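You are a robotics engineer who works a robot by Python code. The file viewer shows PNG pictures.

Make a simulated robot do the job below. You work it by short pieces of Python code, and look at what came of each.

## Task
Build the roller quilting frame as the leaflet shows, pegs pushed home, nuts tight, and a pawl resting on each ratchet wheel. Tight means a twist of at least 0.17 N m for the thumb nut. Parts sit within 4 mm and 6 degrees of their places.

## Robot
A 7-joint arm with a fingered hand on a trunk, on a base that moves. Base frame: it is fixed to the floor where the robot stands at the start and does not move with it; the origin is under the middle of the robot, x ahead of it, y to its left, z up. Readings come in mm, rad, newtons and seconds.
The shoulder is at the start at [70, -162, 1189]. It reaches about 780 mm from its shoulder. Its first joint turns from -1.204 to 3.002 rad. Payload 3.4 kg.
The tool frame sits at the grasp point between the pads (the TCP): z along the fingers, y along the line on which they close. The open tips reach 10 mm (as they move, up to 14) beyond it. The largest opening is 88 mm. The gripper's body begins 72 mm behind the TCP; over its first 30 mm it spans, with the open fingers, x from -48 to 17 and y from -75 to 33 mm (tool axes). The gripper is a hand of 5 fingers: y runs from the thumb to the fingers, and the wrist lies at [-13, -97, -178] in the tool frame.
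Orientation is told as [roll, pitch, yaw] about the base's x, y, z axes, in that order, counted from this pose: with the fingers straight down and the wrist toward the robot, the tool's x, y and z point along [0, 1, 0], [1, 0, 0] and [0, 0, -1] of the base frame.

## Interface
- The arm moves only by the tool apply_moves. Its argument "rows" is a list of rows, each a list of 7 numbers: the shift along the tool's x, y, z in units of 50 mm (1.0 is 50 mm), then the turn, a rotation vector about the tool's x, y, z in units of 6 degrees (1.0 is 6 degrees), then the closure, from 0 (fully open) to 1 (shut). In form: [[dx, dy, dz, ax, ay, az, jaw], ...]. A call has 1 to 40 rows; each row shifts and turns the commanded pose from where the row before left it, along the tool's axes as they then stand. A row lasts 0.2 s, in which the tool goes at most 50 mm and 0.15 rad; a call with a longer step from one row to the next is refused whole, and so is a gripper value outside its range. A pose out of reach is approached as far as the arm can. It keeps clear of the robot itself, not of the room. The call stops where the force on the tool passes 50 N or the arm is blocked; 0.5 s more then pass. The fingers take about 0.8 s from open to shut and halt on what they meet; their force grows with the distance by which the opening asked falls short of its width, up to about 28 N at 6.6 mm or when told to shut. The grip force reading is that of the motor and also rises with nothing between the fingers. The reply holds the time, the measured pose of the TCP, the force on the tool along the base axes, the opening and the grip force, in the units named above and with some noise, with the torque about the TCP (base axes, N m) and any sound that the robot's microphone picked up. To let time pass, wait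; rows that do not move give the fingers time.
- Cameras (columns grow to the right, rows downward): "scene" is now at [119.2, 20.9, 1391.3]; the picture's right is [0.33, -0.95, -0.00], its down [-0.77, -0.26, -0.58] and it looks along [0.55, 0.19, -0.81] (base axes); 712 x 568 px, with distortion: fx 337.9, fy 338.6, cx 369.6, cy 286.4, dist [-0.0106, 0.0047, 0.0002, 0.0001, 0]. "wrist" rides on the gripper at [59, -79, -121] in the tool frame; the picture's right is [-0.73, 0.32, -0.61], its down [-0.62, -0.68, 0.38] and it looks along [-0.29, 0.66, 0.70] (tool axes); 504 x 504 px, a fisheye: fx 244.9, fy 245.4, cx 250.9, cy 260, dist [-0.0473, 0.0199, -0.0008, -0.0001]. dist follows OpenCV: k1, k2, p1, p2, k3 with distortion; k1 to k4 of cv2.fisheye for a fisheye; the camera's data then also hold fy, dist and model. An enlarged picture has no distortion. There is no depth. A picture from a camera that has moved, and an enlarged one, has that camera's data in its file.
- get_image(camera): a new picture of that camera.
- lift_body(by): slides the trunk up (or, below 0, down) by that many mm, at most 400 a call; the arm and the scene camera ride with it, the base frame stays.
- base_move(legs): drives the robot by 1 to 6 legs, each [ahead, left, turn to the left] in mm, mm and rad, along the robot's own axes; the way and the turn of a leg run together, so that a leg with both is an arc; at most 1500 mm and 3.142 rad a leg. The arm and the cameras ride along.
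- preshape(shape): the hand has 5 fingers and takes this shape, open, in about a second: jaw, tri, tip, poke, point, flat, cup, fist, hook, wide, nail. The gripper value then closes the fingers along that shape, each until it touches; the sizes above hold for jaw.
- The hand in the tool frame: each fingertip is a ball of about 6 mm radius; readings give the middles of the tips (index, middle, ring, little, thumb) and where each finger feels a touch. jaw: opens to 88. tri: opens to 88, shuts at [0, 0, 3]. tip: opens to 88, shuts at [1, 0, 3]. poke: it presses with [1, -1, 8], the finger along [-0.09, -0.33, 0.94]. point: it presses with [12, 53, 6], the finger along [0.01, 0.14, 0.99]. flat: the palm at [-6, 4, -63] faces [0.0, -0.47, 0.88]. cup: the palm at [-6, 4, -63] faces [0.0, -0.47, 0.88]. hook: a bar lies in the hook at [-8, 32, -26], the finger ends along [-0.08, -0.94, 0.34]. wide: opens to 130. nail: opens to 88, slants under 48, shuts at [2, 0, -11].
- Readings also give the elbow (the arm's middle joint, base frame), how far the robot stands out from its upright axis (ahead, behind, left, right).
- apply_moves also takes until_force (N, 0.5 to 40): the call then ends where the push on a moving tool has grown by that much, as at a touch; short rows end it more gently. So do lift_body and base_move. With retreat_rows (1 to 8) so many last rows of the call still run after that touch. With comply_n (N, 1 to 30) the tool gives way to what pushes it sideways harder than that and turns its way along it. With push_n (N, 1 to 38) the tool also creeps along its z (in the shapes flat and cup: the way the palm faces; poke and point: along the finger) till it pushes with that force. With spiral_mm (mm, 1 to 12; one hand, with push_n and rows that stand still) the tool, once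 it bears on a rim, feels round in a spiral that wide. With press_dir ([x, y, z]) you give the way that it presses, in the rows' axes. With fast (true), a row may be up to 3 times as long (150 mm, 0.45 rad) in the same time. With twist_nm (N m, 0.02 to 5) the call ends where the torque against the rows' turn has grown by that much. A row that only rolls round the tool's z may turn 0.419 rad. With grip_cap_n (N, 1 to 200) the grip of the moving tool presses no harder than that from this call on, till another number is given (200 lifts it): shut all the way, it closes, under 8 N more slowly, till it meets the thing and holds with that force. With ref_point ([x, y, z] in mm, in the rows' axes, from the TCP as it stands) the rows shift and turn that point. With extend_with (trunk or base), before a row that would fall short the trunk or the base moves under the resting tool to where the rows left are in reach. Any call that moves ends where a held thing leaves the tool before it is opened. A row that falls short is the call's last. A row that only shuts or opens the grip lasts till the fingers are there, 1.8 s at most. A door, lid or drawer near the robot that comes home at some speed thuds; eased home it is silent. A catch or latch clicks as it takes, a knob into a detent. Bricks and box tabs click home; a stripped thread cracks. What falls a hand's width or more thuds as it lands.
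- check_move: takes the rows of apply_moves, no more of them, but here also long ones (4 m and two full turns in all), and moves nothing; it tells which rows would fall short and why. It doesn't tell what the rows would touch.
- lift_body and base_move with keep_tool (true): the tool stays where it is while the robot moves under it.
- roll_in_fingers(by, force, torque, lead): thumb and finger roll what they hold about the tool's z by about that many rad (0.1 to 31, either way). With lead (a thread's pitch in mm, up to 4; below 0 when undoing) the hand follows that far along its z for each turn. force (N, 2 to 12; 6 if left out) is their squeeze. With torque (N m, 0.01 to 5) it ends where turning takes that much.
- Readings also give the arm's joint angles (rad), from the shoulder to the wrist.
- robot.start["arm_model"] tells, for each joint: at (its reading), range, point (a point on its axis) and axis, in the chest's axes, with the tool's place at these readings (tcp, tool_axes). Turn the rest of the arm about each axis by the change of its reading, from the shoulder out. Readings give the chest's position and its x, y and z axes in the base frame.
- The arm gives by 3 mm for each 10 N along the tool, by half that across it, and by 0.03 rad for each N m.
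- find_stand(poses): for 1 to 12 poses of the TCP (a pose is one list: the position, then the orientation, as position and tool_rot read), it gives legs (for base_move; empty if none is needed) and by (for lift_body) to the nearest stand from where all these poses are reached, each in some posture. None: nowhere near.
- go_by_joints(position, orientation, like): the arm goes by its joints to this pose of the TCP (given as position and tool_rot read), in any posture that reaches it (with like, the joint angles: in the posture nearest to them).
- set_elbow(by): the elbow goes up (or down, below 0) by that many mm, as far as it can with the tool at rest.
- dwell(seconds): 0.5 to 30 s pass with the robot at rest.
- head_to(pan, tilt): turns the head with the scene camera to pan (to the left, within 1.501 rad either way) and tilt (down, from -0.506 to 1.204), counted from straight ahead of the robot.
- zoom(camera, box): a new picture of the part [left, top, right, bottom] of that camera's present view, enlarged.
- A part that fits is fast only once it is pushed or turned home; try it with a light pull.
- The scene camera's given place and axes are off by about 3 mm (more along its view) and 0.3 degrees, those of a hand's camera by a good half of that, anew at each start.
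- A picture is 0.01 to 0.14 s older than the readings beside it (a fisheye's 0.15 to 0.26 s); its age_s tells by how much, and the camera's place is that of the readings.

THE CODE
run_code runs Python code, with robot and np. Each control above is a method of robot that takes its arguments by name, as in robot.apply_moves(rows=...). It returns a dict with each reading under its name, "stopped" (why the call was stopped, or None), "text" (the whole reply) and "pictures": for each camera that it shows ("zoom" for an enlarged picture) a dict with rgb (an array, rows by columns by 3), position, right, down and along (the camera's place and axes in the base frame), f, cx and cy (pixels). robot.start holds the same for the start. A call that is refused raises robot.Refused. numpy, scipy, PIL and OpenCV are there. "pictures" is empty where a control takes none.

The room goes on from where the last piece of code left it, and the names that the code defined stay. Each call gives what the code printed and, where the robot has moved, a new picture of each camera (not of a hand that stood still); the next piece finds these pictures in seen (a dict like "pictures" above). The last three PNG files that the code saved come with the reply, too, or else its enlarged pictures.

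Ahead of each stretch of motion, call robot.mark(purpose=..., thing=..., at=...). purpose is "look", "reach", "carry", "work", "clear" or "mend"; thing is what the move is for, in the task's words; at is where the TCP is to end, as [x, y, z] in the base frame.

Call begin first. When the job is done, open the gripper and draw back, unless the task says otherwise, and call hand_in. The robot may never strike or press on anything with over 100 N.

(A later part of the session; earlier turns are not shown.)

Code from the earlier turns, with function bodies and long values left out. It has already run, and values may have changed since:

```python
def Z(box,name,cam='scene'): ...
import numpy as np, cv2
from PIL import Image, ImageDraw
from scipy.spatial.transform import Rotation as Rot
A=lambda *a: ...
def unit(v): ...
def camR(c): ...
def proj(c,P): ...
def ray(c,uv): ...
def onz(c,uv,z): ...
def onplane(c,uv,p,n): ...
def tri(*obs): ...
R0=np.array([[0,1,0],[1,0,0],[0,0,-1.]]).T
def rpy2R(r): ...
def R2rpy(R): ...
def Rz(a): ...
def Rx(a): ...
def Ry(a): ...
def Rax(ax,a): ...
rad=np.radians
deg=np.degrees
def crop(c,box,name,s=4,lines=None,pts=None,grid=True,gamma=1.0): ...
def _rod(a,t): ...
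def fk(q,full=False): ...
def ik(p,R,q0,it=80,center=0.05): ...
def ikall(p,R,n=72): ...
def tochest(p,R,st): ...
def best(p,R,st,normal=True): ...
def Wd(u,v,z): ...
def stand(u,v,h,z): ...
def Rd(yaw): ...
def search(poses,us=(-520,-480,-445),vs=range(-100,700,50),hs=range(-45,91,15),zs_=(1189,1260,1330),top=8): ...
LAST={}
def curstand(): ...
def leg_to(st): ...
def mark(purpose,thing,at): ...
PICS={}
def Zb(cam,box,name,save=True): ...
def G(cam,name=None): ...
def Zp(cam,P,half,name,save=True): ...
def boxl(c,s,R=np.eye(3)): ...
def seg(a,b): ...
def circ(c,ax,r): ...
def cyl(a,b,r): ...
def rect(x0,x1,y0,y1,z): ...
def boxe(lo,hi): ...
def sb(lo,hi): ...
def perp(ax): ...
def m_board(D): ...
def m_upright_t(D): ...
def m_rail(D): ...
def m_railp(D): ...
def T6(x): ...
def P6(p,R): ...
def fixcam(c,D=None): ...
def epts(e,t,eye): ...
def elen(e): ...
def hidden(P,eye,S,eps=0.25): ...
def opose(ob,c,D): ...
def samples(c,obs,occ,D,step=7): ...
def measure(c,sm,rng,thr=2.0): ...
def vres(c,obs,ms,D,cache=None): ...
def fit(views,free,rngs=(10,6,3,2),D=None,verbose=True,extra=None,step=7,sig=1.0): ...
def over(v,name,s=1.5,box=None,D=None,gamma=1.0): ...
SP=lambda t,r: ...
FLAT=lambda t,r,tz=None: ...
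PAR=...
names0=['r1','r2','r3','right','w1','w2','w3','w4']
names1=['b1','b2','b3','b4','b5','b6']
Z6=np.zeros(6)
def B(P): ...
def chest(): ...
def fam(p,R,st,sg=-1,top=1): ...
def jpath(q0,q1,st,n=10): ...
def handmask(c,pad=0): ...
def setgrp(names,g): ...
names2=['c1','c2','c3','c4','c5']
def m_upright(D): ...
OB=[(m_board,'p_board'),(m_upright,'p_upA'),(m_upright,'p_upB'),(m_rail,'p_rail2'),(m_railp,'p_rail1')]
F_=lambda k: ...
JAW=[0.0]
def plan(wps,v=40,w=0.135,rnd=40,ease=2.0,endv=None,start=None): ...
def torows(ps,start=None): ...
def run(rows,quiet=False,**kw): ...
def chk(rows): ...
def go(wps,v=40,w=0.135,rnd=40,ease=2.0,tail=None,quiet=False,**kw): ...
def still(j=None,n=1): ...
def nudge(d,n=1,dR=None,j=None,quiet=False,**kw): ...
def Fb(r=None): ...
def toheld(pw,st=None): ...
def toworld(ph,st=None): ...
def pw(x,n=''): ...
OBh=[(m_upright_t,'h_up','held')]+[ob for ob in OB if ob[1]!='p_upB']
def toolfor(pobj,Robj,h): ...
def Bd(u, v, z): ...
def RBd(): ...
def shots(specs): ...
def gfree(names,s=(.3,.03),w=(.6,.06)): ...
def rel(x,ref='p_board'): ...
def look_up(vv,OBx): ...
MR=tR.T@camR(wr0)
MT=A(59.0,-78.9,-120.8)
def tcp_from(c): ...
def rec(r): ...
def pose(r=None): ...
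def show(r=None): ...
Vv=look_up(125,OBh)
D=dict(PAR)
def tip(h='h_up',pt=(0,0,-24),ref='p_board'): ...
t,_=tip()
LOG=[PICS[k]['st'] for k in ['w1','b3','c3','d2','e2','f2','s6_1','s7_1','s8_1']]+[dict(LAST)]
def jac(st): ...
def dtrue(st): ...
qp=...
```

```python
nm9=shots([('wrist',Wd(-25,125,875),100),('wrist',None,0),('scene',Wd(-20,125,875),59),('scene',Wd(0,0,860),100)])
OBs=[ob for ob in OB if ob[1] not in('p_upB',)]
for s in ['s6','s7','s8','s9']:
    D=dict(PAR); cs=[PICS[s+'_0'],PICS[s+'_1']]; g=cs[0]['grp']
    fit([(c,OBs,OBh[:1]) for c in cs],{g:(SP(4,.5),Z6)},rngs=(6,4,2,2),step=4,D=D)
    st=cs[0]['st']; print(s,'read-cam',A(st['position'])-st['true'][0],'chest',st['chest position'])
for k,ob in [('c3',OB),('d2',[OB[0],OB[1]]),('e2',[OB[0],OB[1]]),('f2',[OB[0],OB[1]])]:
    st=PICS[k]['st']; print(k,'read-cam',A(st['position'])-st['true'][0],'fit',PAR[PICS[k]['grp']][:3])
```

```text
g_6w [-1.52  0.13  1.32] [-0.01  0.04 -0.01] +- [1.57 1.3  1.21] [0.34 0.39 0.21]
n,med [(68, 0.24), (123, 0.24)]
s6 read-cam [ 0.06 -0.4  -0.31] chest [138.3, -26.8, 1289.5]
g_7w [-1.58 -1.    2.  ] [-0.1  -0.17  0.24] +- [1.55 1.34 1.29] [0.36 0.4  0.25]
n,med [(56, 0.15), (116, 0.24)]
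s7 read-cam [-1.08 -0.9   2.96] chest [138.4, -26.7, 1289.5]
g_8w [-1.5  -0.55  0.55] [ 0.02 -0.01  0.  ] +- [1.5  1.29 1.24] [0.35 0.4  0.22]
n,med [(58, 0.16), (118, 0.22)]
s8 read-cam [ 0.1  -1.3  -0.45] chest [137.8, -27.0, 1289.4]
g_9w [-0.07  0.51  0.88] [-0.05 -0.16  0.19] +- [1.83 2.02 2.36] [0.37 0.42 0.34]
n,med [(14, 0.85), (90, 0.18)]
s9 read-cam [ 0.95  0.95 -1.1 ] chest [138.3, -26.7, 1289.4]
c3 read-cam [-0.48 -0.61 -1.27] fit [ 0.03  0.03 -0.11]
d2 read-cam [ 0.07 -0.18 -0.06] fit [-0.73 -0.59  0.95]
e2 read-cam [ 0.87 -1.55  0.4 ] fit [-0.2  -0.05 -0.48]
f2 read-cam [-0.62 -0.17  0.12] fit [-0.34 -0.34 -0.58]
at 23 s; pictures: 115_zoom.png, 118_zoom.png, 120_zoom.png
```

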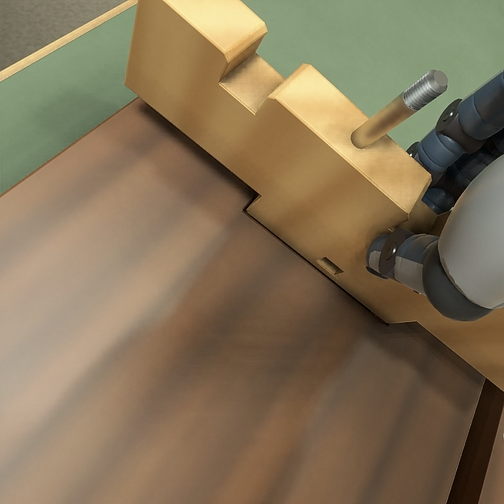

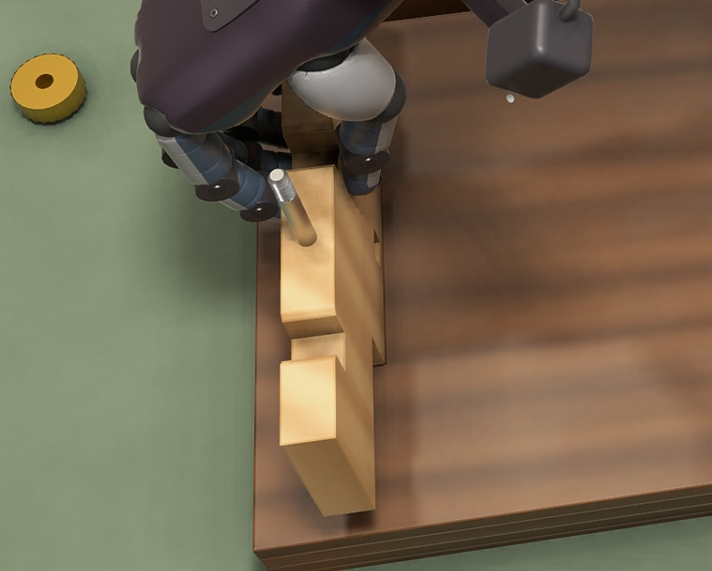

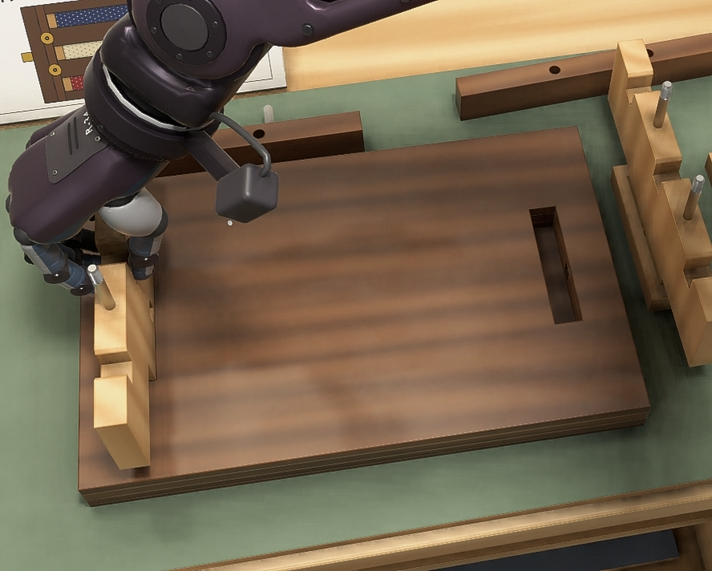

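```python
lib10=r'''
EST=[None]
def blend(a,b,w):
    return a[0]*(1-w)+b[0]*w, Rot.from_rotvec(w*Rot.from_matrix(b[1]@a[1].T).as_rotvec()).as_matrix()@a[1]
def rec(r,pred=None,wm=1.0):
    if 'position' in r:
        LAST.clear(); LAST.update({k:v for k,v in r.items() if k!='pictures'})
        m=blend((A(r['position']),rpy2R(r['tool_rot'])),tcp_from(robot.get_image(camera='wrist')['pictures']['wrist']),0.35)
        if pred is not None and np.linalg.norm(pred[0]-m[0])<3.0: m=blend(pred,m,wm)
        LAST['true']=m
    return r
def run(rows,quiet=False,**kw):
    for i in range(0,len(rows),40):
        ch=rows[i:i+40]; p,R=pose(); L=0
        for x in ch: p=p+R@A(x[:3])*50; R=R@Rot.from_rotvec(A(x[3:6])*rad(6)).as_matrix(); L+=50*np.linalg.norm(x[:3])+20*np.linalg.norm(x[3:6])
        r=robot.apply_moves(rows=ch,**kw); JAW[0]=ch[-1][6]
        free=not r['stopped'] and not any(k in kw for k in('push_n','comply_n','spiral_mm','extend_with','ref_point'))
        rec(r,(p,R) if free else None,min(0.7,0.1+L/400))
        if r['stopped']: break
    if not quiet: show()
    return r
def tcpof(c,D):
    p,R=pose(c['st']); g=D.get(c.get('wg'))
    return (p,R) if g is None else (p+g[:3],Rot.from_rotvec(g[3:]).as_matrix()@R)
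def fixcam(c,D=None):
    D=D or PAR; d=D['cam_'+c['cam']]
    if c['cam']=='wrist':
        tp,tR=tcpof(c,D); R=tR@MR; pos=tp+tR@MT+R@d[:3]; R=R@Rot.from_rotvec(d[3:]).as_matrix()
    else:
        R=camR(c); pos=A(c['position'])+R@d[:3]; R=R@Rot.from_rotvec(d[3:]).as_matrix(); g=D.get(c.get('grp'))
        if g is not None: pos=pos+g[:3]; R=Rot.from_rotvec(g[3:]).as_matrix()@R
    n=dict(c); n.update(position=pos,right=R[:,0],down=R[:,1],along=R[:,2]); return n
def opose(ob,c,D):
    p,R=T6(D[ob[1]])
    if len(ob)>2:
        tp,tR=tcpof(c,D) if ob[2]=='held' else T6(D[ob[2]]); p=tp+tR@p; R=tR@R
    return p,R
def setgrp(names,g):
    for k in names:
        c=PICS[k]; c['grp']='g_'+g+c['cam'][0]; c['wg']='g_'+g+'w'; PAR.setdefault(c['grp'],np.zeros(6)); PAR.setdefault(c['wg'],np.zeros(6)); handmask(c)
def gfree(names,s=(.3,.03),w=(.7,.15)):
    return {PICS[k]['grp']:(SP(*(s if PICS[k]['cam']=='scene' else w)),np.zeros(6)) for k in names}
def adopt(name): LAST['true']=tcpof(PICS[name],PAR)
'''
open('lib10.py','w').write(lib10); exec(lib10)
src=open('lib6.py').read(); fs=src[src.index('def fit('):src.index('def over(')]
fs=fs.replace("if k.startswith('g_'): return v[0].get('grp')==k","if k.startswith('g_'): return v[0].get('grp')==k or (v[0].get('wg')==k and any(len(ob)>2 and ob[2]=='held' for ob in v[1]))").replace("any(ob[1]==k for ob in v[1])","any(k in ob[1:] for ob in v[1])")
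exec(fs); open('lib11.py','w').write(fs)
sets={'0':names0,'1':names1,'2':names2,'3':['d1','d2','d3'],'4':['e1','e2','e3'],'5':['f1','f2','f3']}
for s in '6789': sets[s]=['s%s_%d'%(s,i) for i in range(4)]
for g,nm in sets.items():
    wv=PICS[[k for k in nm if PICS[k]['cam']=='wrist'][0]]; st=wv['st']
    tr=blend((A(st['position']),rpy2R(st['tool_rot'])),tcp_from(wv),0.35)
    for k in nm: PICS[k]['st']['true']=tr; PICS[k]['wg']='g_'+g+'w'
    PAR['g_'+g+'w']=np.zeros(6)
for s in '6789':
    nm=sets[s]; Vv=[(PICS[k],OBh) for k in nm]
    fit(Vv,{'h_up':SP(3,3),**gfree(nm)},rngs=(8,5,3,2),step=8); adopt(nm[0]); print(s,tip())
```

```text
h_up [-1.69 -3.64 39.18 -0.16  3.11 -0.05] +- [0.17 0.2  0.4  0.   0.   0.  ]
g_6w [-0.36  0.64  0.11] [0.   0.03 0.04] +- [0.32 0.24 0.53] [0.11 0.09 0.1 ]
g_6s [ 0.01 -0.01 -0.16] [ 0.    0.01 -0.01] +- [0.22 0.24 0.23] [0.02 0.02 0.02]
n,med [(193, 0.31), (179, 0.24), (224, 0.31), (538, 0.18)]
6 (array([  0.63, 124.98,   8.22]), array([0.18, 0.62, 3.7 ]))
h_up [-1.59 -3.24 39.75 -0.16  3.11 -0.05] +- [0.15 0.2  0.39 0.   0.   0.  ]
g_7w [-0.51  0.16 -0.23] [-0.04 -0.03  0.03] +- [0.3  0.24 0.51] [0.11 0.1  0.1 ]
g_7s [ 0.16 -0.1  -0.36] [-0.01  0.01 -0.01] +- [0.22 0.24 0.23] [0.02 0.02 0.02]
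n,med [(194, 0.4), (176, 0.35), (227, 0.28), (544, 0.19)]
7 (array([ -0.36, 125.11,  -0.33]), array([0.13, 0.4 , 0.15]))
h_up [-1.96 -4.   38.12 -0.15  3.11 -0.05] +- [0.2  0.21 0.43 0.   0.   0.  ]
g_8w [-0.39  0.86 -0.14] [0.23 0.08 0.09] +- [0.29 0.24 0.49] [0.12 0.1  0.1 ]
g_8s [ 0.05  0.02 -0.16] [-0.01  0.   -0.  ] +- [0.22 0.24 0.23] [0.02 0.02 0.02]
n,med [(188, 0.31), (179, 0.25), (226, 0.25), (544, 0.17)]
8 (array([  0.56, 126.61,   0.28]), array([ 0.62, -0.16,  0.5 ]))
h_up [-2.46 -2.62 39.69 -0.14  3.11 -0.08] +- [0.16 0.2  0.4  0.   0.   0.  ]
g_9w [-0.01 -0.44  0.36] [-0.11 -0.2  -0.  ] +- [0.3  0.23 0.49] [0.11 0.1  0.1 ]
g_9s [ 0.14 -0.07 -0.3 ] [-0.01  0.01 -0.01] +- [0.22 0.24 0.22] [0.02 0.02 0.02]
n,med [(183, 0.24), (171, 0.41), (223, 0.32), (539, 0.18)]
9 (array([ -0.32, 124.96,  -1.68]), array([ 0.91, -0.29,  0.12]))
at 23 s; pictures: none, as the robot has not moved
```

```python
nudge((0.1,0,-27),n=9,until_force=10); print(tip())
```

```text
t 25.2 B [ -1.83 127.62 893.97] rpy [ 1.62  1.83 95.2 ] (read-true [-0.07  0.06  0.23] ) F [0.91 0.42 8.6 ] T [-0.   -0.06  0.02] w 6.0 g 28.7 q [ 1.34  0.41 -1.99  1.38  1.91 -0.5  -0.69] stop: None
    {'touch': [[4.2, 4.8, 3.4], [-9.2, 4.9, 3.7], [-23.2, 2.1, -0.3], [-35.2, 0.4, -9.6], [-1.6, -11.8, 1.7]]}
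(array([  0.78, 125.03, -24.05]), array([ 0.98, -0.25,  0.04]))
at 25 s; pictures: scene, wrist
```

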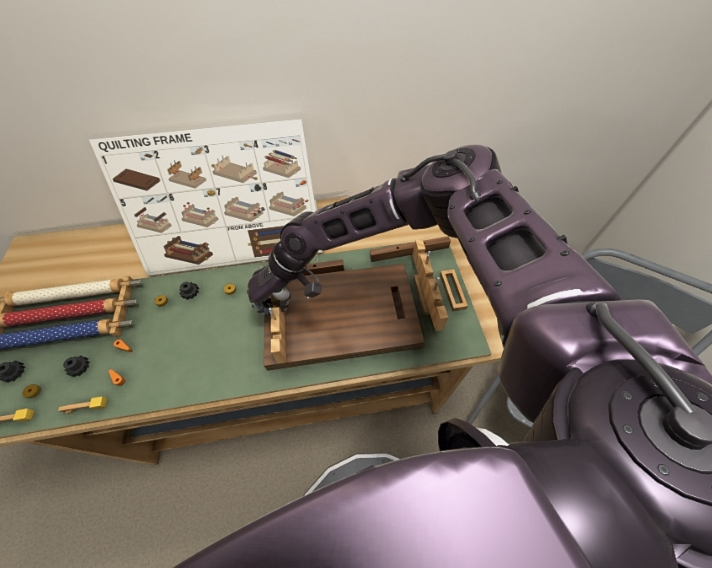

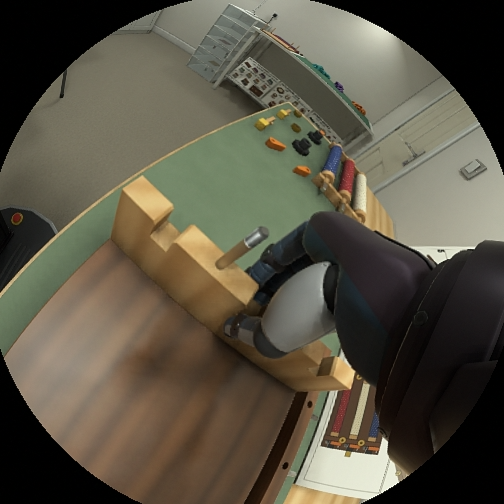

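```python
p,R=pose(); mark('clear','upright',p+A(0,0,90))
run(torows([(p+A(0,0,2),R,0.8),(p+A(0,0,2.5),R,0.55)]),quiet=True)
pA,RA=T6(PAR['p_upA']); RgA=Rz(rad(97)+np.arctan2(RA[1,0],RA[0,0]))@R0
gA=pA+A(0,0,40)+RgA@A(0,3.0,0)
mark('reach','upright',gA)
p,R=pose()
ps=plan([(p+A(0,0,105),None,0.5),(gA+A(0,0,105),RgA,0.5),(gA,RgA,0.55)],v=42,rnd=30)
rows=torows(ps); print(len(rows),chk(rows))
r=run(rows); print(B(gA))
PAR['p_upL']=P6(Bd(0,125,0),RBd())
OB=[(m_board,'p_board'),(m_upright,'p_upA'),(m_upright,'p_upL'),(m_rail,'p_rail2'),(m_railp,'p_rail1')]
nm=shots([('wrist',Wd(-15,-190,885),100),('wrist',None,0),('scene',Wd(0,125,875),59),('scene',Wd(0,-160,860),70)])
Vv=[(PICS[k],OB) for k in nm]
fit(Vv,{'p_upL':SP(1,1),**gfree(nm)},rngs=(8,5,3,2),step=8); adopt(nm[0]); print(rel(PAR['p_upL'])); show()
over(Vv[2],'o1')
```

```text
15 every row is in reach
fingertips at the last pose, as now bent (base frame): [[643.0, -83.0, 886.0], [656.0, -78.0, 886.0], [669.0, -73.0, 889.0], [681.0, -67.0, 900.0], [666.0, -131.0, 887.0]]
t 29.9 B [  21.09 -194.48  889.01] rpy [-0.05 -0.17 97.86] (read-true [ 0.29 -0.54 -0.81] ) F [ 0.25 -0.26 -0.2 ] T [ 0.01  0.01 -0.01] w 40.0 g 0.0 q [ 1.19  1.12 -1.85  1.33  2.38 -0.86 -1.74] stop: None
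[  20.99 -193.68  889.61]
p_upL [ -0.38 124.02 854.46] rpy [ 0.25 -0.19 -0.05] +- [0.54 0.31 0.71] [0.18 0.29 0.08]
g_10w [-0.58  0.08  1.9 ] [ 0.07 -0.05  0.01] +- [0.09 0.2  0.25] [0.09 0.08 0.08]
g_10s [ 0.04 -0.04 -0.2 ] [-0.01  0.    0.  ] +- [0.22 0.23 0.22] [0.02 0.02 0.02]
n,med [(205, 0.3), (186, 0.39), (364, 0.21), (310, 0.16)]
(array([  0.45, 124.78,   0.08]), array([ 0.25, -0.19,  0.02]))
t 29.9 B [  20.53 -194.28  890.91] rpy [-0.12 -0.22 97.88] (read-true [ 0.84 -0.74 -2.71] ) F [ 0.25 -0.26 -0.2 ] T [ 0.01  0.01 -0.01] w 40.0 g 0.0 q [ 1.19  1.12 -1.85  1.33  2.38 -0.86 -1.74] stop: None
at 30 s; pictures: scene, wrist, o1.png
```

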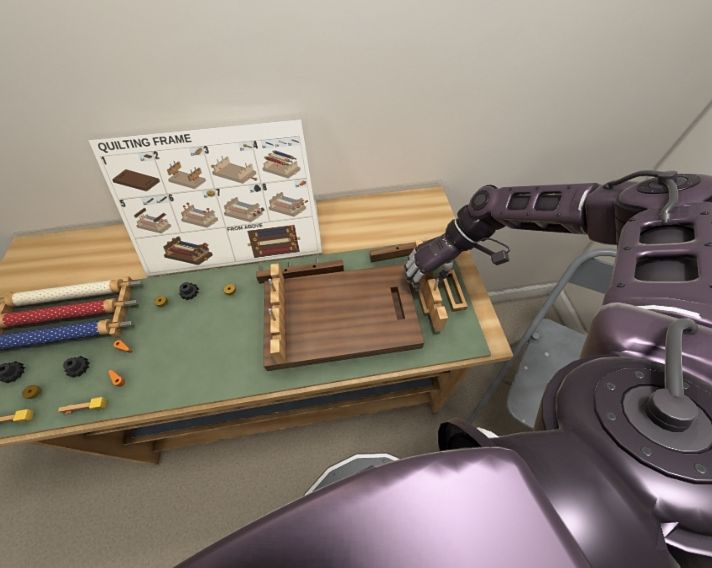

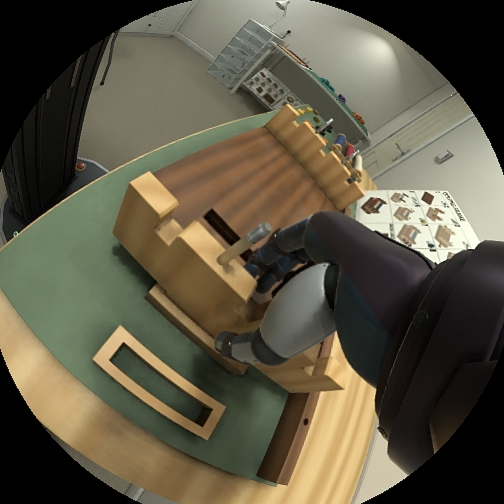

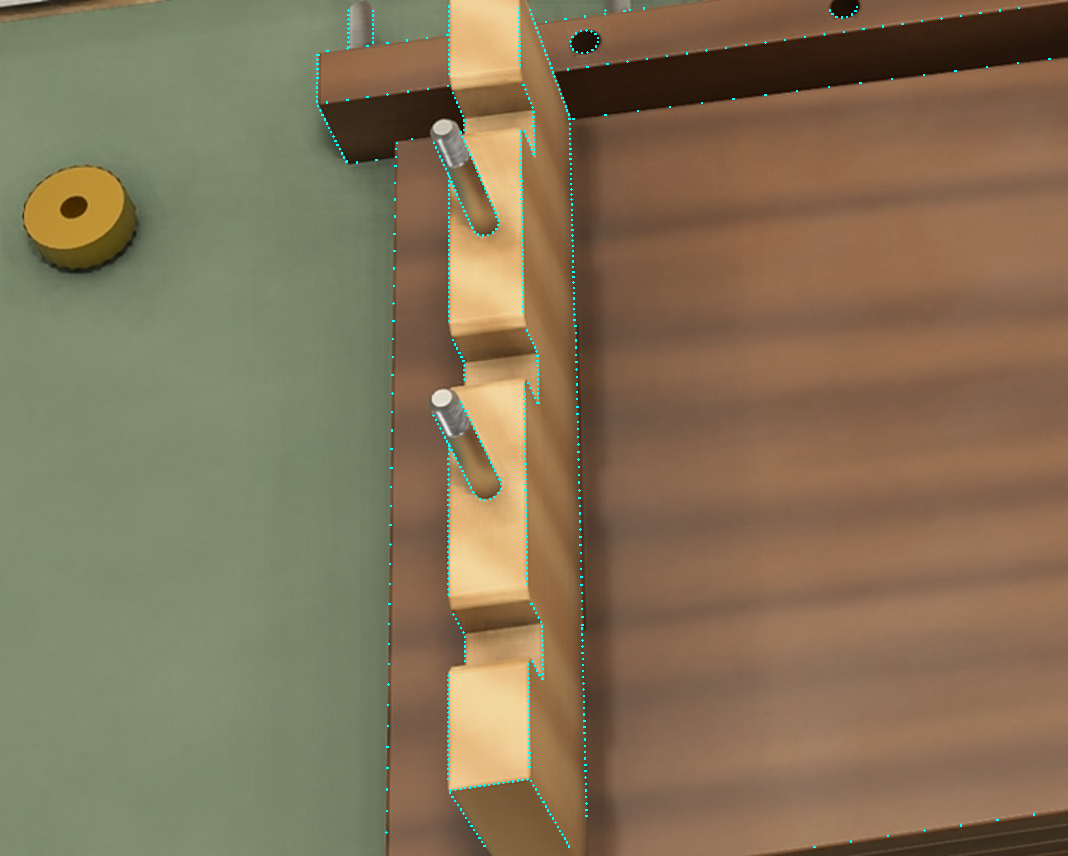

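```python
r=run(torows([(gA,RgA,0.68),(gA,RgA,1.0)])); print(r['fingertips'])
PAR['h_up']=toheld(PAR['p_upA'])
mark('carry','upright',Wd(0,-122,894))
pt,Rt=toolfor(Bd(0,-125,34),RBd(),PAR['h_up']); p,R=pose()
ps=plan([(p+A(0,0,50),None,1),(pt+A(0,0,14),Rt,1),(pt,Rt,1)],v=22,rnd=[15,12])
print(np.array([B(x[0]) for x in ps]).round(0).tolist())
r=run(torows(ps)); print(r['fingertips'])
OBh=[(m_upright_t,'h_up','held')]+[ob for ob in OB if ob[1]!='p_upA']
def look_up(vv,OBx,rngs=(14,8,5,3,2)):
    nm=shots([('wrist',Wd(-25,vv,875),100),('wrist',None,0),('scene',Wd(-20,vv,875),59),('scene',Wd(0,0,860),100)])
    Vv=[(PICS[k],OBx) for k in nm]
    fit(Vv,{'h_up':SP(3,3),**gfree(nm)},rngs=rngs,step=8); adopt(nm[0])
    print(tip()); over(Vv[0],'o1'); over(Vv[2],'o2'); return Vv
Vv=look_up(-125,OBh)
```

```text
t 31.6 B [  21.04 -193.8   889.42] rpy [ 0.01  0.01 97.9 ] (read-true [ 0.94 -1.25 -2.02] ) F [-0.08  0.12 -1.2 ] T [ 0.05 -0.02  0.09] w 9.7 g 27.8 q [ 1.19  1.12 -1.85  1.33  2.38 -0.86 -1.74] stop: None
    {'touch': [[6.1, 6.2, 3.3], [-8.6, 5.3, 3.4], [-22.8, 3.6, 1.8], None, [0.5, -10.6, 1.1]]}
[[4.1, 10.6, 2.4], [-9.6, 9.4, 3.1], [-23.8, 7.3, 0.6], [-35.7, 6.2, -10.1], [-0.3, -13.4, 1.7]]
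[[21.0, -194.0, 895.0], [21.0, -194.0, 909.0], [21.0, -193.0, 930.0], [16.0, -179.0, 940.0], [10.0, -159.0, 941.0], [4.0, -140.0, 942.0], [-1.0, -125.0, 940.0], [-1.0, -123.0, 932.0], [-1.0, -123.0, 928.0]]
t 33.9 B [  -0.61 -122.53  927.45] rpy [-0.04  0.1  97.11] (read-true [ 1.45  0.09 -0.95] ) F [-0.11  0.43 -1.7 ] T [-0.04 -0.02  0.  ] w 6.0 g 28.1 q [ 1.39  1.12 -1.98  1.65  2.19 -0.7  -1.36] stop: None
    {'touch': [[6.7, 6.8, 4.0], [-7.7, 4.8, 2.8], [-22.3, 1.7, 0.5], [-34.3, -0.1, -11.6], [1.1, -9.9, 1.9]]}
[[5.6, 10.2, 4.8], [-7.7, 8.4, 3.2], [-23.2, 6.9, -0.4], [-34.6, 3.7, -10.3], [2.2, -12.6, 2.2]]
h_up [-0.07 -3.13 38.25  0.3  -3.17 -0.01] +- [0.18 0.16 0.29 0.   0.   0.  ]
g_11w [-0.31  0.52 -0.64] [ 0.01 -0.01  0.14] +- [0.19 0.16 0.29] [0.1  0.08 0.07]
g_11s [ 0.04 -0.07 -0.18] [-0.01  0.01 -0.  ] +- [0.22 0.23 0.23] [0.02 0.02 0.02]
n,med [(280, 0.43), (294, 0.23), (241, 0.16), (537, 0.2)]
(array([   1.91, -124.58,   10.21]), array([-0.36, -2.67, -3.54]))
at 34 s; pictures: scene, wrist, o1.png, o2.png
```

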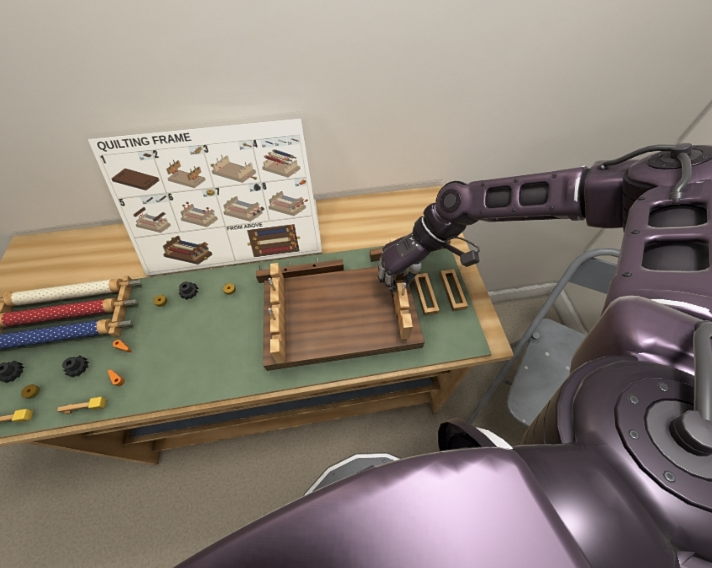

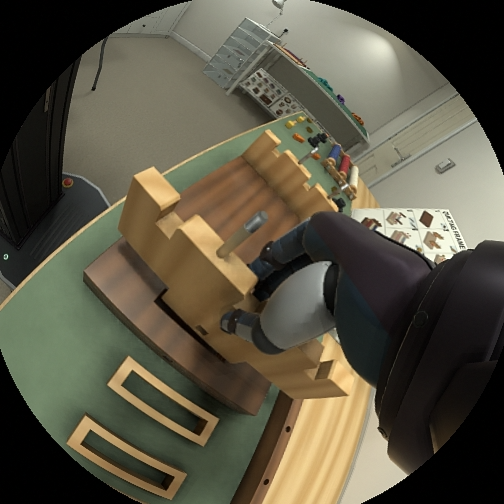

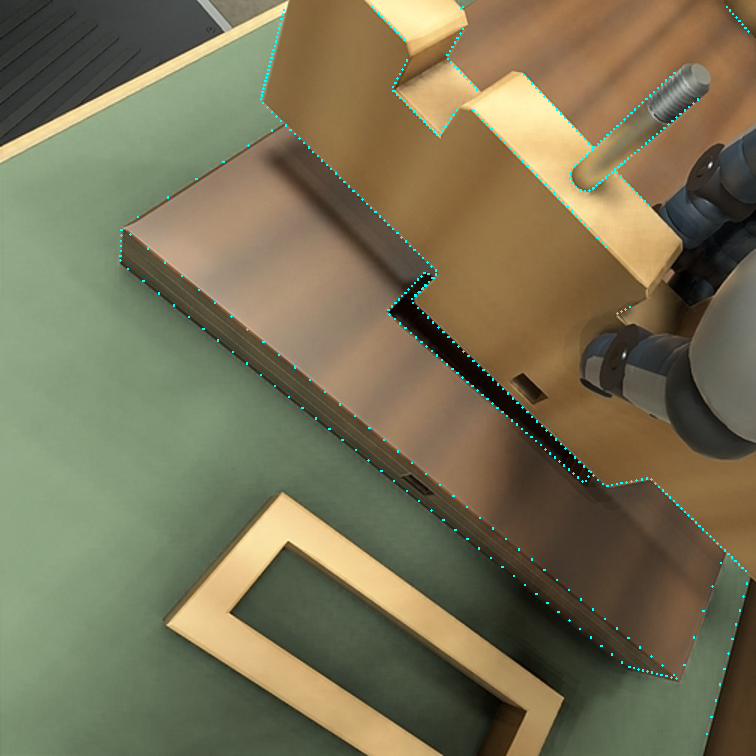

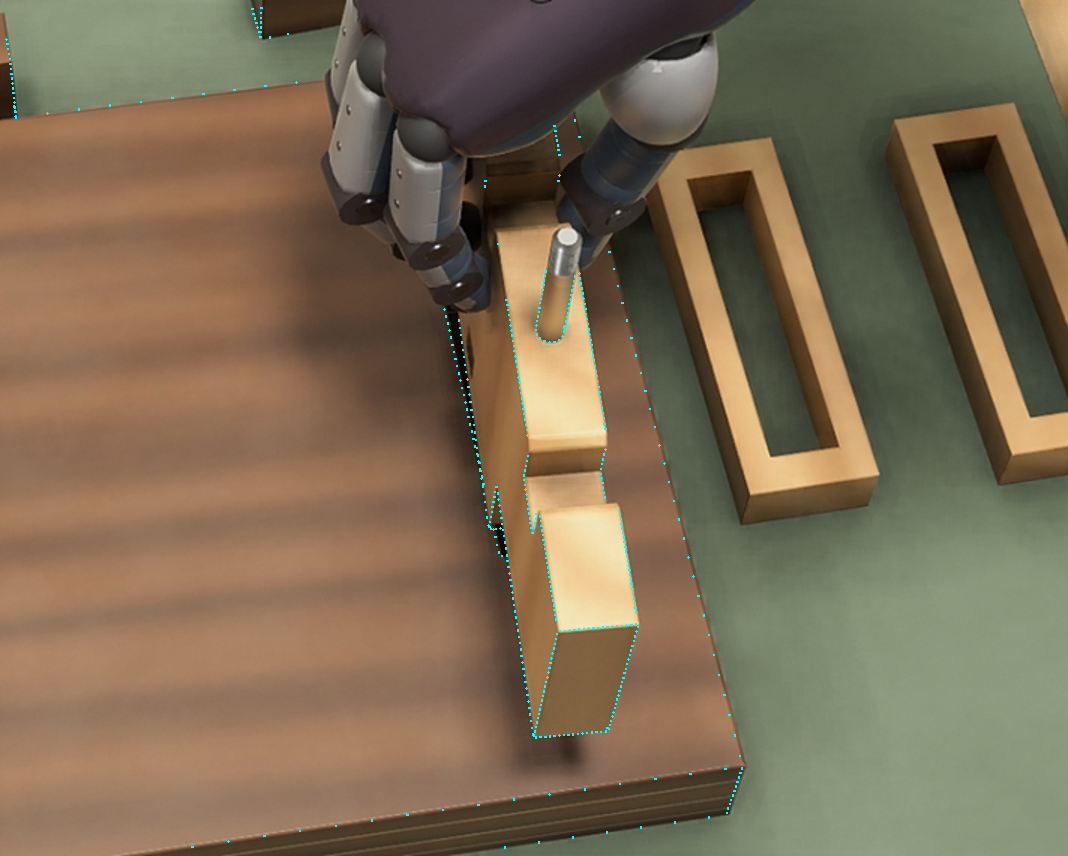

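```python
pt,Rt=toolfor(Bd(0,-125,26),RBd(),PAR['h_up'])
go([(pt,Rt,1)],v=5,w=0.04); print(LAST['fingertips'])
Vv=look_up(-125,OBh,rngs=(8,5,3,2))
```

```text
t 35.2 B [  -0.15 -123.08  918.65] rpy [  2.52  -0.76 100.77] (read-true [-0.6  -1.47 -0.15] ) F [-0.37  0.18 -1.7 ] T [-0.02  0.01  0.04] w 5.8 g 28.0 q [ 1.34  1.08 -1.94  1.56  2.27 -0.8  -1.47] stop: None
    {'touch': [[6.0, 7.4, 4.8], [-8.6, 4.5, 2.9], [-22.7, 2.1, -0.4], [-34.4, 1.4, -10.9], [0.0, -9.8, 1.7]]}
[[5.6, 10.2, 4.8], [-7.7, 8.4, 3.2], [-23.2, 6.9, -0.4], [-34.0, 5.3, -11.2], [1.2, -13.3, 1.7]]
h_up [ 0.95 -3.42 37.83  0.26 -3.16 -0.01] +- [0.22 0.16 0.29 0.   0.   0.  ]
g_12w [-0.17 -0.18  0.23] [ 0.06 -0.1  -0.17] +- [0.24 0.16 0.28] [0.1  0.1  0.08]
g_12s [ 0.04 -0.09 -0.16] [-0.01  0.01 -0.  ] +- [0.22 0.23 0.23] [0.02 0.02 0.02]
n,med [(275, 0.33), (277, 0.36), (248, 0.25), (547, 0.19)]
(array([  -1.59, -125.74,    2.69]), array([0.15, 0.91, 1.24]))
at 35 s; pictures: scene, wrist, o1.png, o2.png
```

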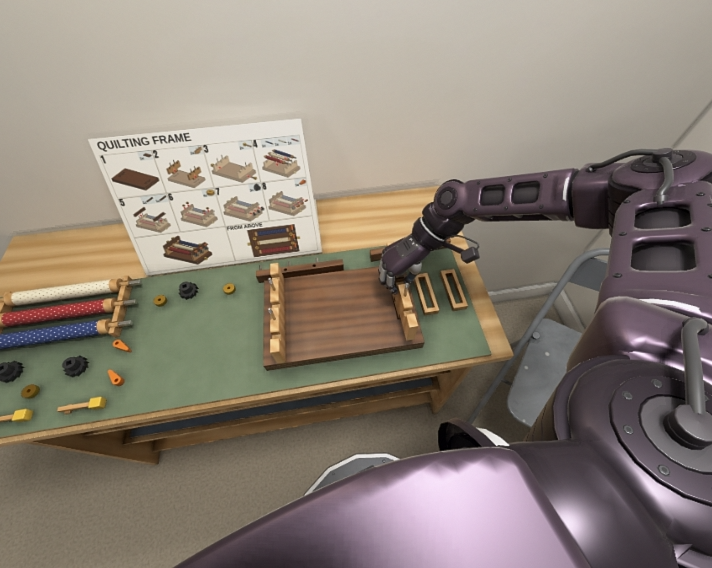

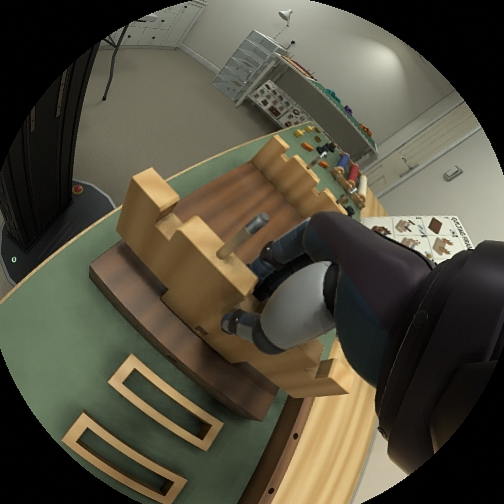

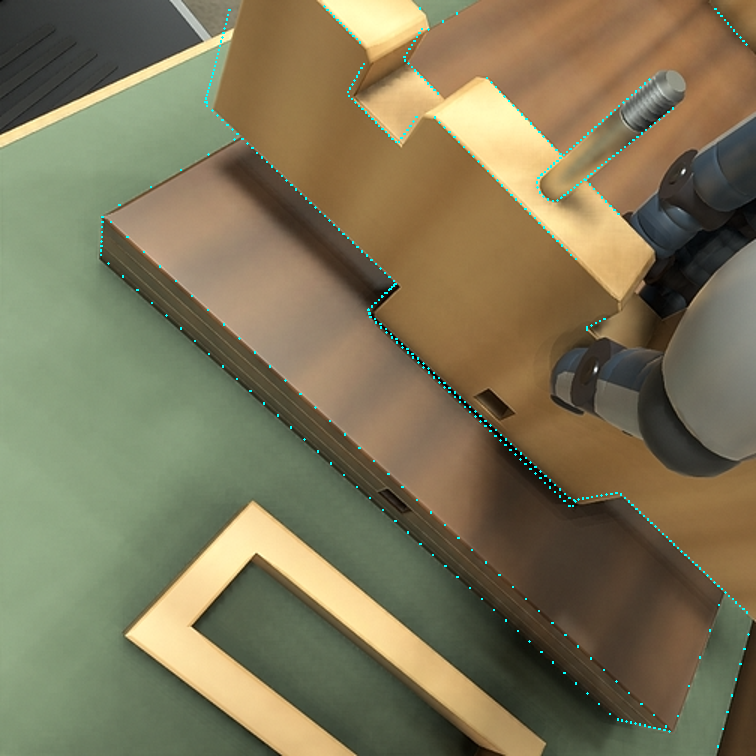

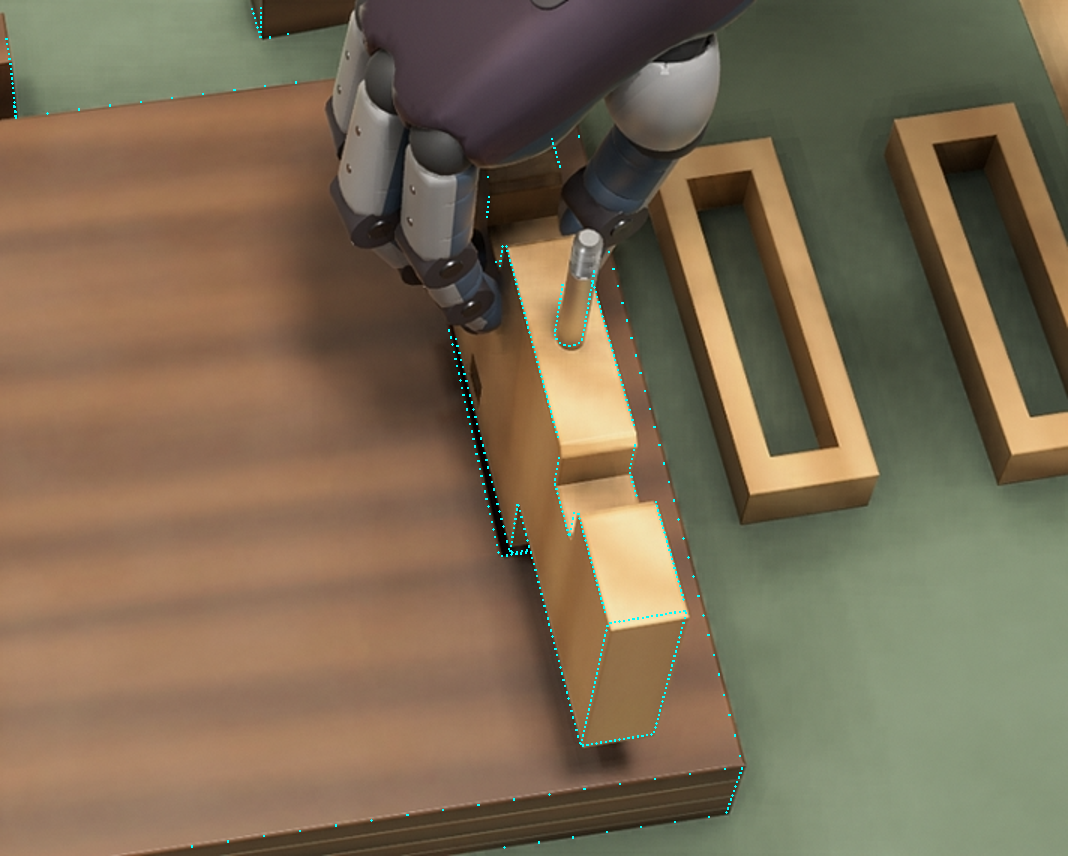

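```python
nm=['s12_%d'%i for i in range(4)]
fit(Vv,{'h_up':SP(3,3),**gfree(nm)},rngs=(14,14,10,8,6,4,3,2),step=6); adopt(nm[0]); print(tip()); over(Vv[0],'o1'); over(Vv[2],'o2')
```

```text
h_up [ 0.9  -3.41 37.86  0.26 -3.16 -0.01] +- [0.19 0.14 0.26 0.   0.   0.  ]
g_12w [-0.19 -0.19  0.23] [ 0.07 -0.12 -0.17] +- [0.23 0.15 0.27] [0.1  0.09 0.07]
g_12s [ 0.05 -0.08 -0.2 ] [-0.01  0.01  0.  ] +- [0.22 0.23 0.22] [0.02 0.02 0.02]
n,med [(340, 0.32), (385, 0.36), (303, 0.26), (651, 0.2)]
(array([  -1.54, -125.72,    2.66]), array([0.15, 0.9 , 1.24]))
at 35 s; pictures: o1.png, o2.png
```

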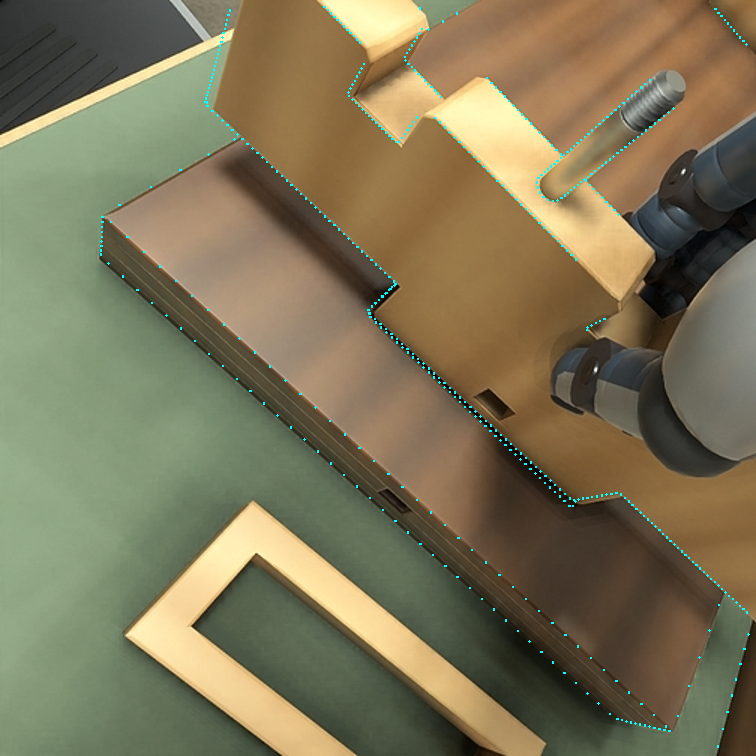

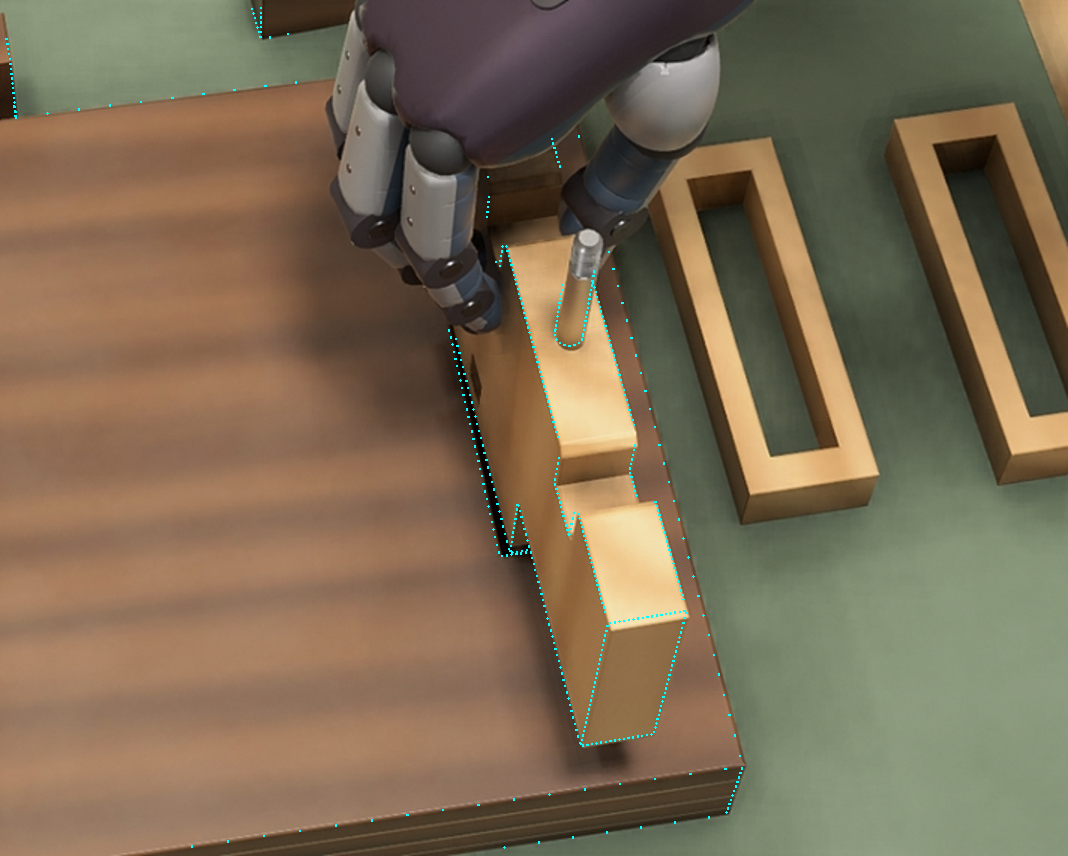

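```python
h0=PAR['h_up'].copy()
for a in (0,-1.5,1.5):
    D=dict(PAR); p,R=T6(h0); Q=Ry(rad(a)); D['h_up']=P6(Q@p,Q@R)
    MS=fit(Vv,{'h_up':SP(3,3),**gfree(nm)},rngs=(8,5,3,2),step=6,D=D)
    tp,tR=tcpof(PICS[nm[0]],D); p,R=T6(D['h_up']); print(a,rel(P6(tp+tR@p,tR@R)))
c=Vv[0][0]; ms=measure(c,samples(c,OBh,[],PAR,6),14)
E=m_upright_t(PAR)[0]
for m in ms:
    if m[0]==0: print(m[1],E[m[1]][0],E[m[1]][1],E[m[1]][2],len(m[2]),np.median(vres(c,OBh,[m],PAR)).round(2),m[5].mean().round(2))
```

```text
h_up [ 0.9  -3.4  37.86 -0.26  3.1   0.01] +- [0.18 0.14 0.26 0.   0.   0.  ]
g_12w [-0.26 -0.21  0.21] [ 0.08 -0.14 -0.17] +- [0.22 0.15 0.27] [0.1  0.09 0.07]
g_12s [ 0.06 -0.07 -0.2 ] [-0.01  0.01  0.  ] +- [0.22 0.23 0.23] [0.02 0.02 0.02]
n,med [(340, 0.34), (384, 0.36), (304, 0.26), (651, 0.2)]
0 (array([  -1.22, -125.77,   26.64]), array([0.15, 0.87, 1.25]))
h_up [ 0.87 -3.41 37.85 -0.26  3.1   0.01] +- [0.18 0.14 0.26 0.   0.   0.  ]
g_12w [-0.26 -0.21  0.21] [ 0.08 -0.14 -0.17] +- [0.23 0.15 0.27] [0.1  0.09 0.07]
g_12s [ 0.06 -0.07 -0.2 ] [-0.01  0.01  0.  ] +- [0.22 0.23 0.23] [0.02 0.02 0.02]
n,med [(341, 0.34), (384, 0.37), (304, 0.27), (651, 0.2)]
-1.5 (array([  -1.19, -125.77,   26.65]), array([0.16, 0.85, 1.24]))
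h_up [ 0.92 -3.4  37.87 -0.26  3.1   0.01] +- [0.19 0.14 0.26 0.   0.   0.  ]
g_12w [-0.25 -0.21  0.22] [ 0.08 -0.14 -0.18] +- [0.22 0.15 0.27] [0.1  0.09 0.07]
g_12s [ 0.06 -0.07 -0.2 ] [-0.01  0.01  0.  ] +- [0.22 0.23 0.22] [0.02 0.02 0.02]
n,med [(340, 0.33), (384, 0.37), (304, 0.25), (651, 0.2)]
1.5 (array([  -1.24, -125.78,   26.64]), array([0.15, 0.89, 1.25]))
0 s [-98.1   -8.03  58.  ] [-74.65  -8.03  58.  ] 6 -0.19 1.0
1 s [-98.1    8.03  58.  ] [-74.65   8.03  58.  ] 1 -0.27 1.0
2 s [-57.53  -8.03  58.  ] [-8.56 -8.03 58.  ] 22 -0.1 1.0
3 s [-57.53   8.03  58.  ] [-8.56  8.03 58.  ] 18 -0.0 1.0
10 s [-100.1    -8.03    0.  ] [-100.1    -8.03   58.  ] 12 -6.07 1.0
11 s [-100.1    -8.03    0.  ] [-40.    -8.03   0.  ] 28 0.18 0.98
17 s [100.1   -8.03   0.  ] [40.   -8.03  0.  ] 18 0.62 1.0
20 s [-72.65  -8.03  43.63] [-59.53  -8.03  43.63] 7 0.21 1.0
21 s [-72.65  -8.03  43.63] [-72.65  -8.03  55.  ] 4 -3.1 0.99
22 s [-59.53  -8.03  43.63] [-59.53  -8.03  55.  ] 3 -2.69 1.0
23 s [-72.65   8.03  43.63] [-59.53   8.03  43.63] 6 0.31 1.0
24 s [-72.65   8.03  43.63] [-72.65   8.03  55.  ] 4 4.12 1.0
27 s [-6.56 -8.03 43.63] [-6.56 -8.03 55.  ] 2 -7.09 1.0
38 y [-33.04   0.    58.  ] [-33.04   0.    94.  ] 32 -0.2 0.94
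39 c [-33.04   0.    58.  ] [0. 0. 1.] 5 0.65 1.0
42 s [-40.    -8.03 -24.  ] [ 40.    -8.03 -24.  ] 30 0.33 1.0
45 s [-40.     8.03 -24.  ] [-40.    -8.03 -24.  ] 5 3.07 1.0
46 s [-40.    -8.03   0.  ] [-40.    -8.03 -24.  ] 4 2.84 1.0
48 s [40.   -8.03  0.  ] [ 40.    -8.03 -24.  ] 5 3.06 1.0
at 35 s; pictures: none, as the robot has not moved
```

```python
def settle(s=0.5):
    tr=pose(); rec(robot.dwell(seconds=s),tr,0.0)
settle(); show()
Vv=look_up(-125,OBh,rngs=(10,8,5,3,2))
a=PICS['s12_1']['rgb'].astype(int); b=PICS['s13_1']['rgb'].astype(int)
Image.fromarray(np.clip(np.abs(a-b)*3,0,255).astype(np.uint8)).save('o3.png')
```

```text
t 35.7 B [  -0.37 -123.23  918.88] rpy [  2.39  -0.78 100.6 ] (read-true [-0.14 -1.17 -0.28] ) F [-0.2  -0.07 -1.29] T [0.01 0.02 0.04] w 5.8 g 28.0 q [ 1.34  1.08 -1.94  1.56  2.27 -0.79 -1.47] stop: None
    {'touch': [[6.0, 6.7, 4.5], [-7.4, 5.3, 3.0], [-23.3, 3.0, 0.5], [-33.0, 0.9, -11.0], [-0.2, -10.0, 2.2]]}
h_up [-0.11 -3.58 37.9   0.23 -3.17 -0.01] +- [0.2  0.16 0.28 0.   0.   0.  ]
g_13w [-0.41 -0.31 -0.48] [0.04 0.08 0.05] +- [0.19 0.15 0.28] [0.1  0.08 0.07]
g_13s [ 0.03 -0.07 -0.17] [-0.01  0.01 -0.  ] +- [0.22 0.23 0.23] [0.02 0.02 0.02]
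n,med [(278, 0.54), (282, 0.25), (254, 0.21), (544, 0.19)]
(array([  -0.87, -125.89,    2.1 ]), array([0.15, 0.53, 2.4 ]))
at 36 s; pictures: scene, wrist, o1.png, o2.png, o3.png
```

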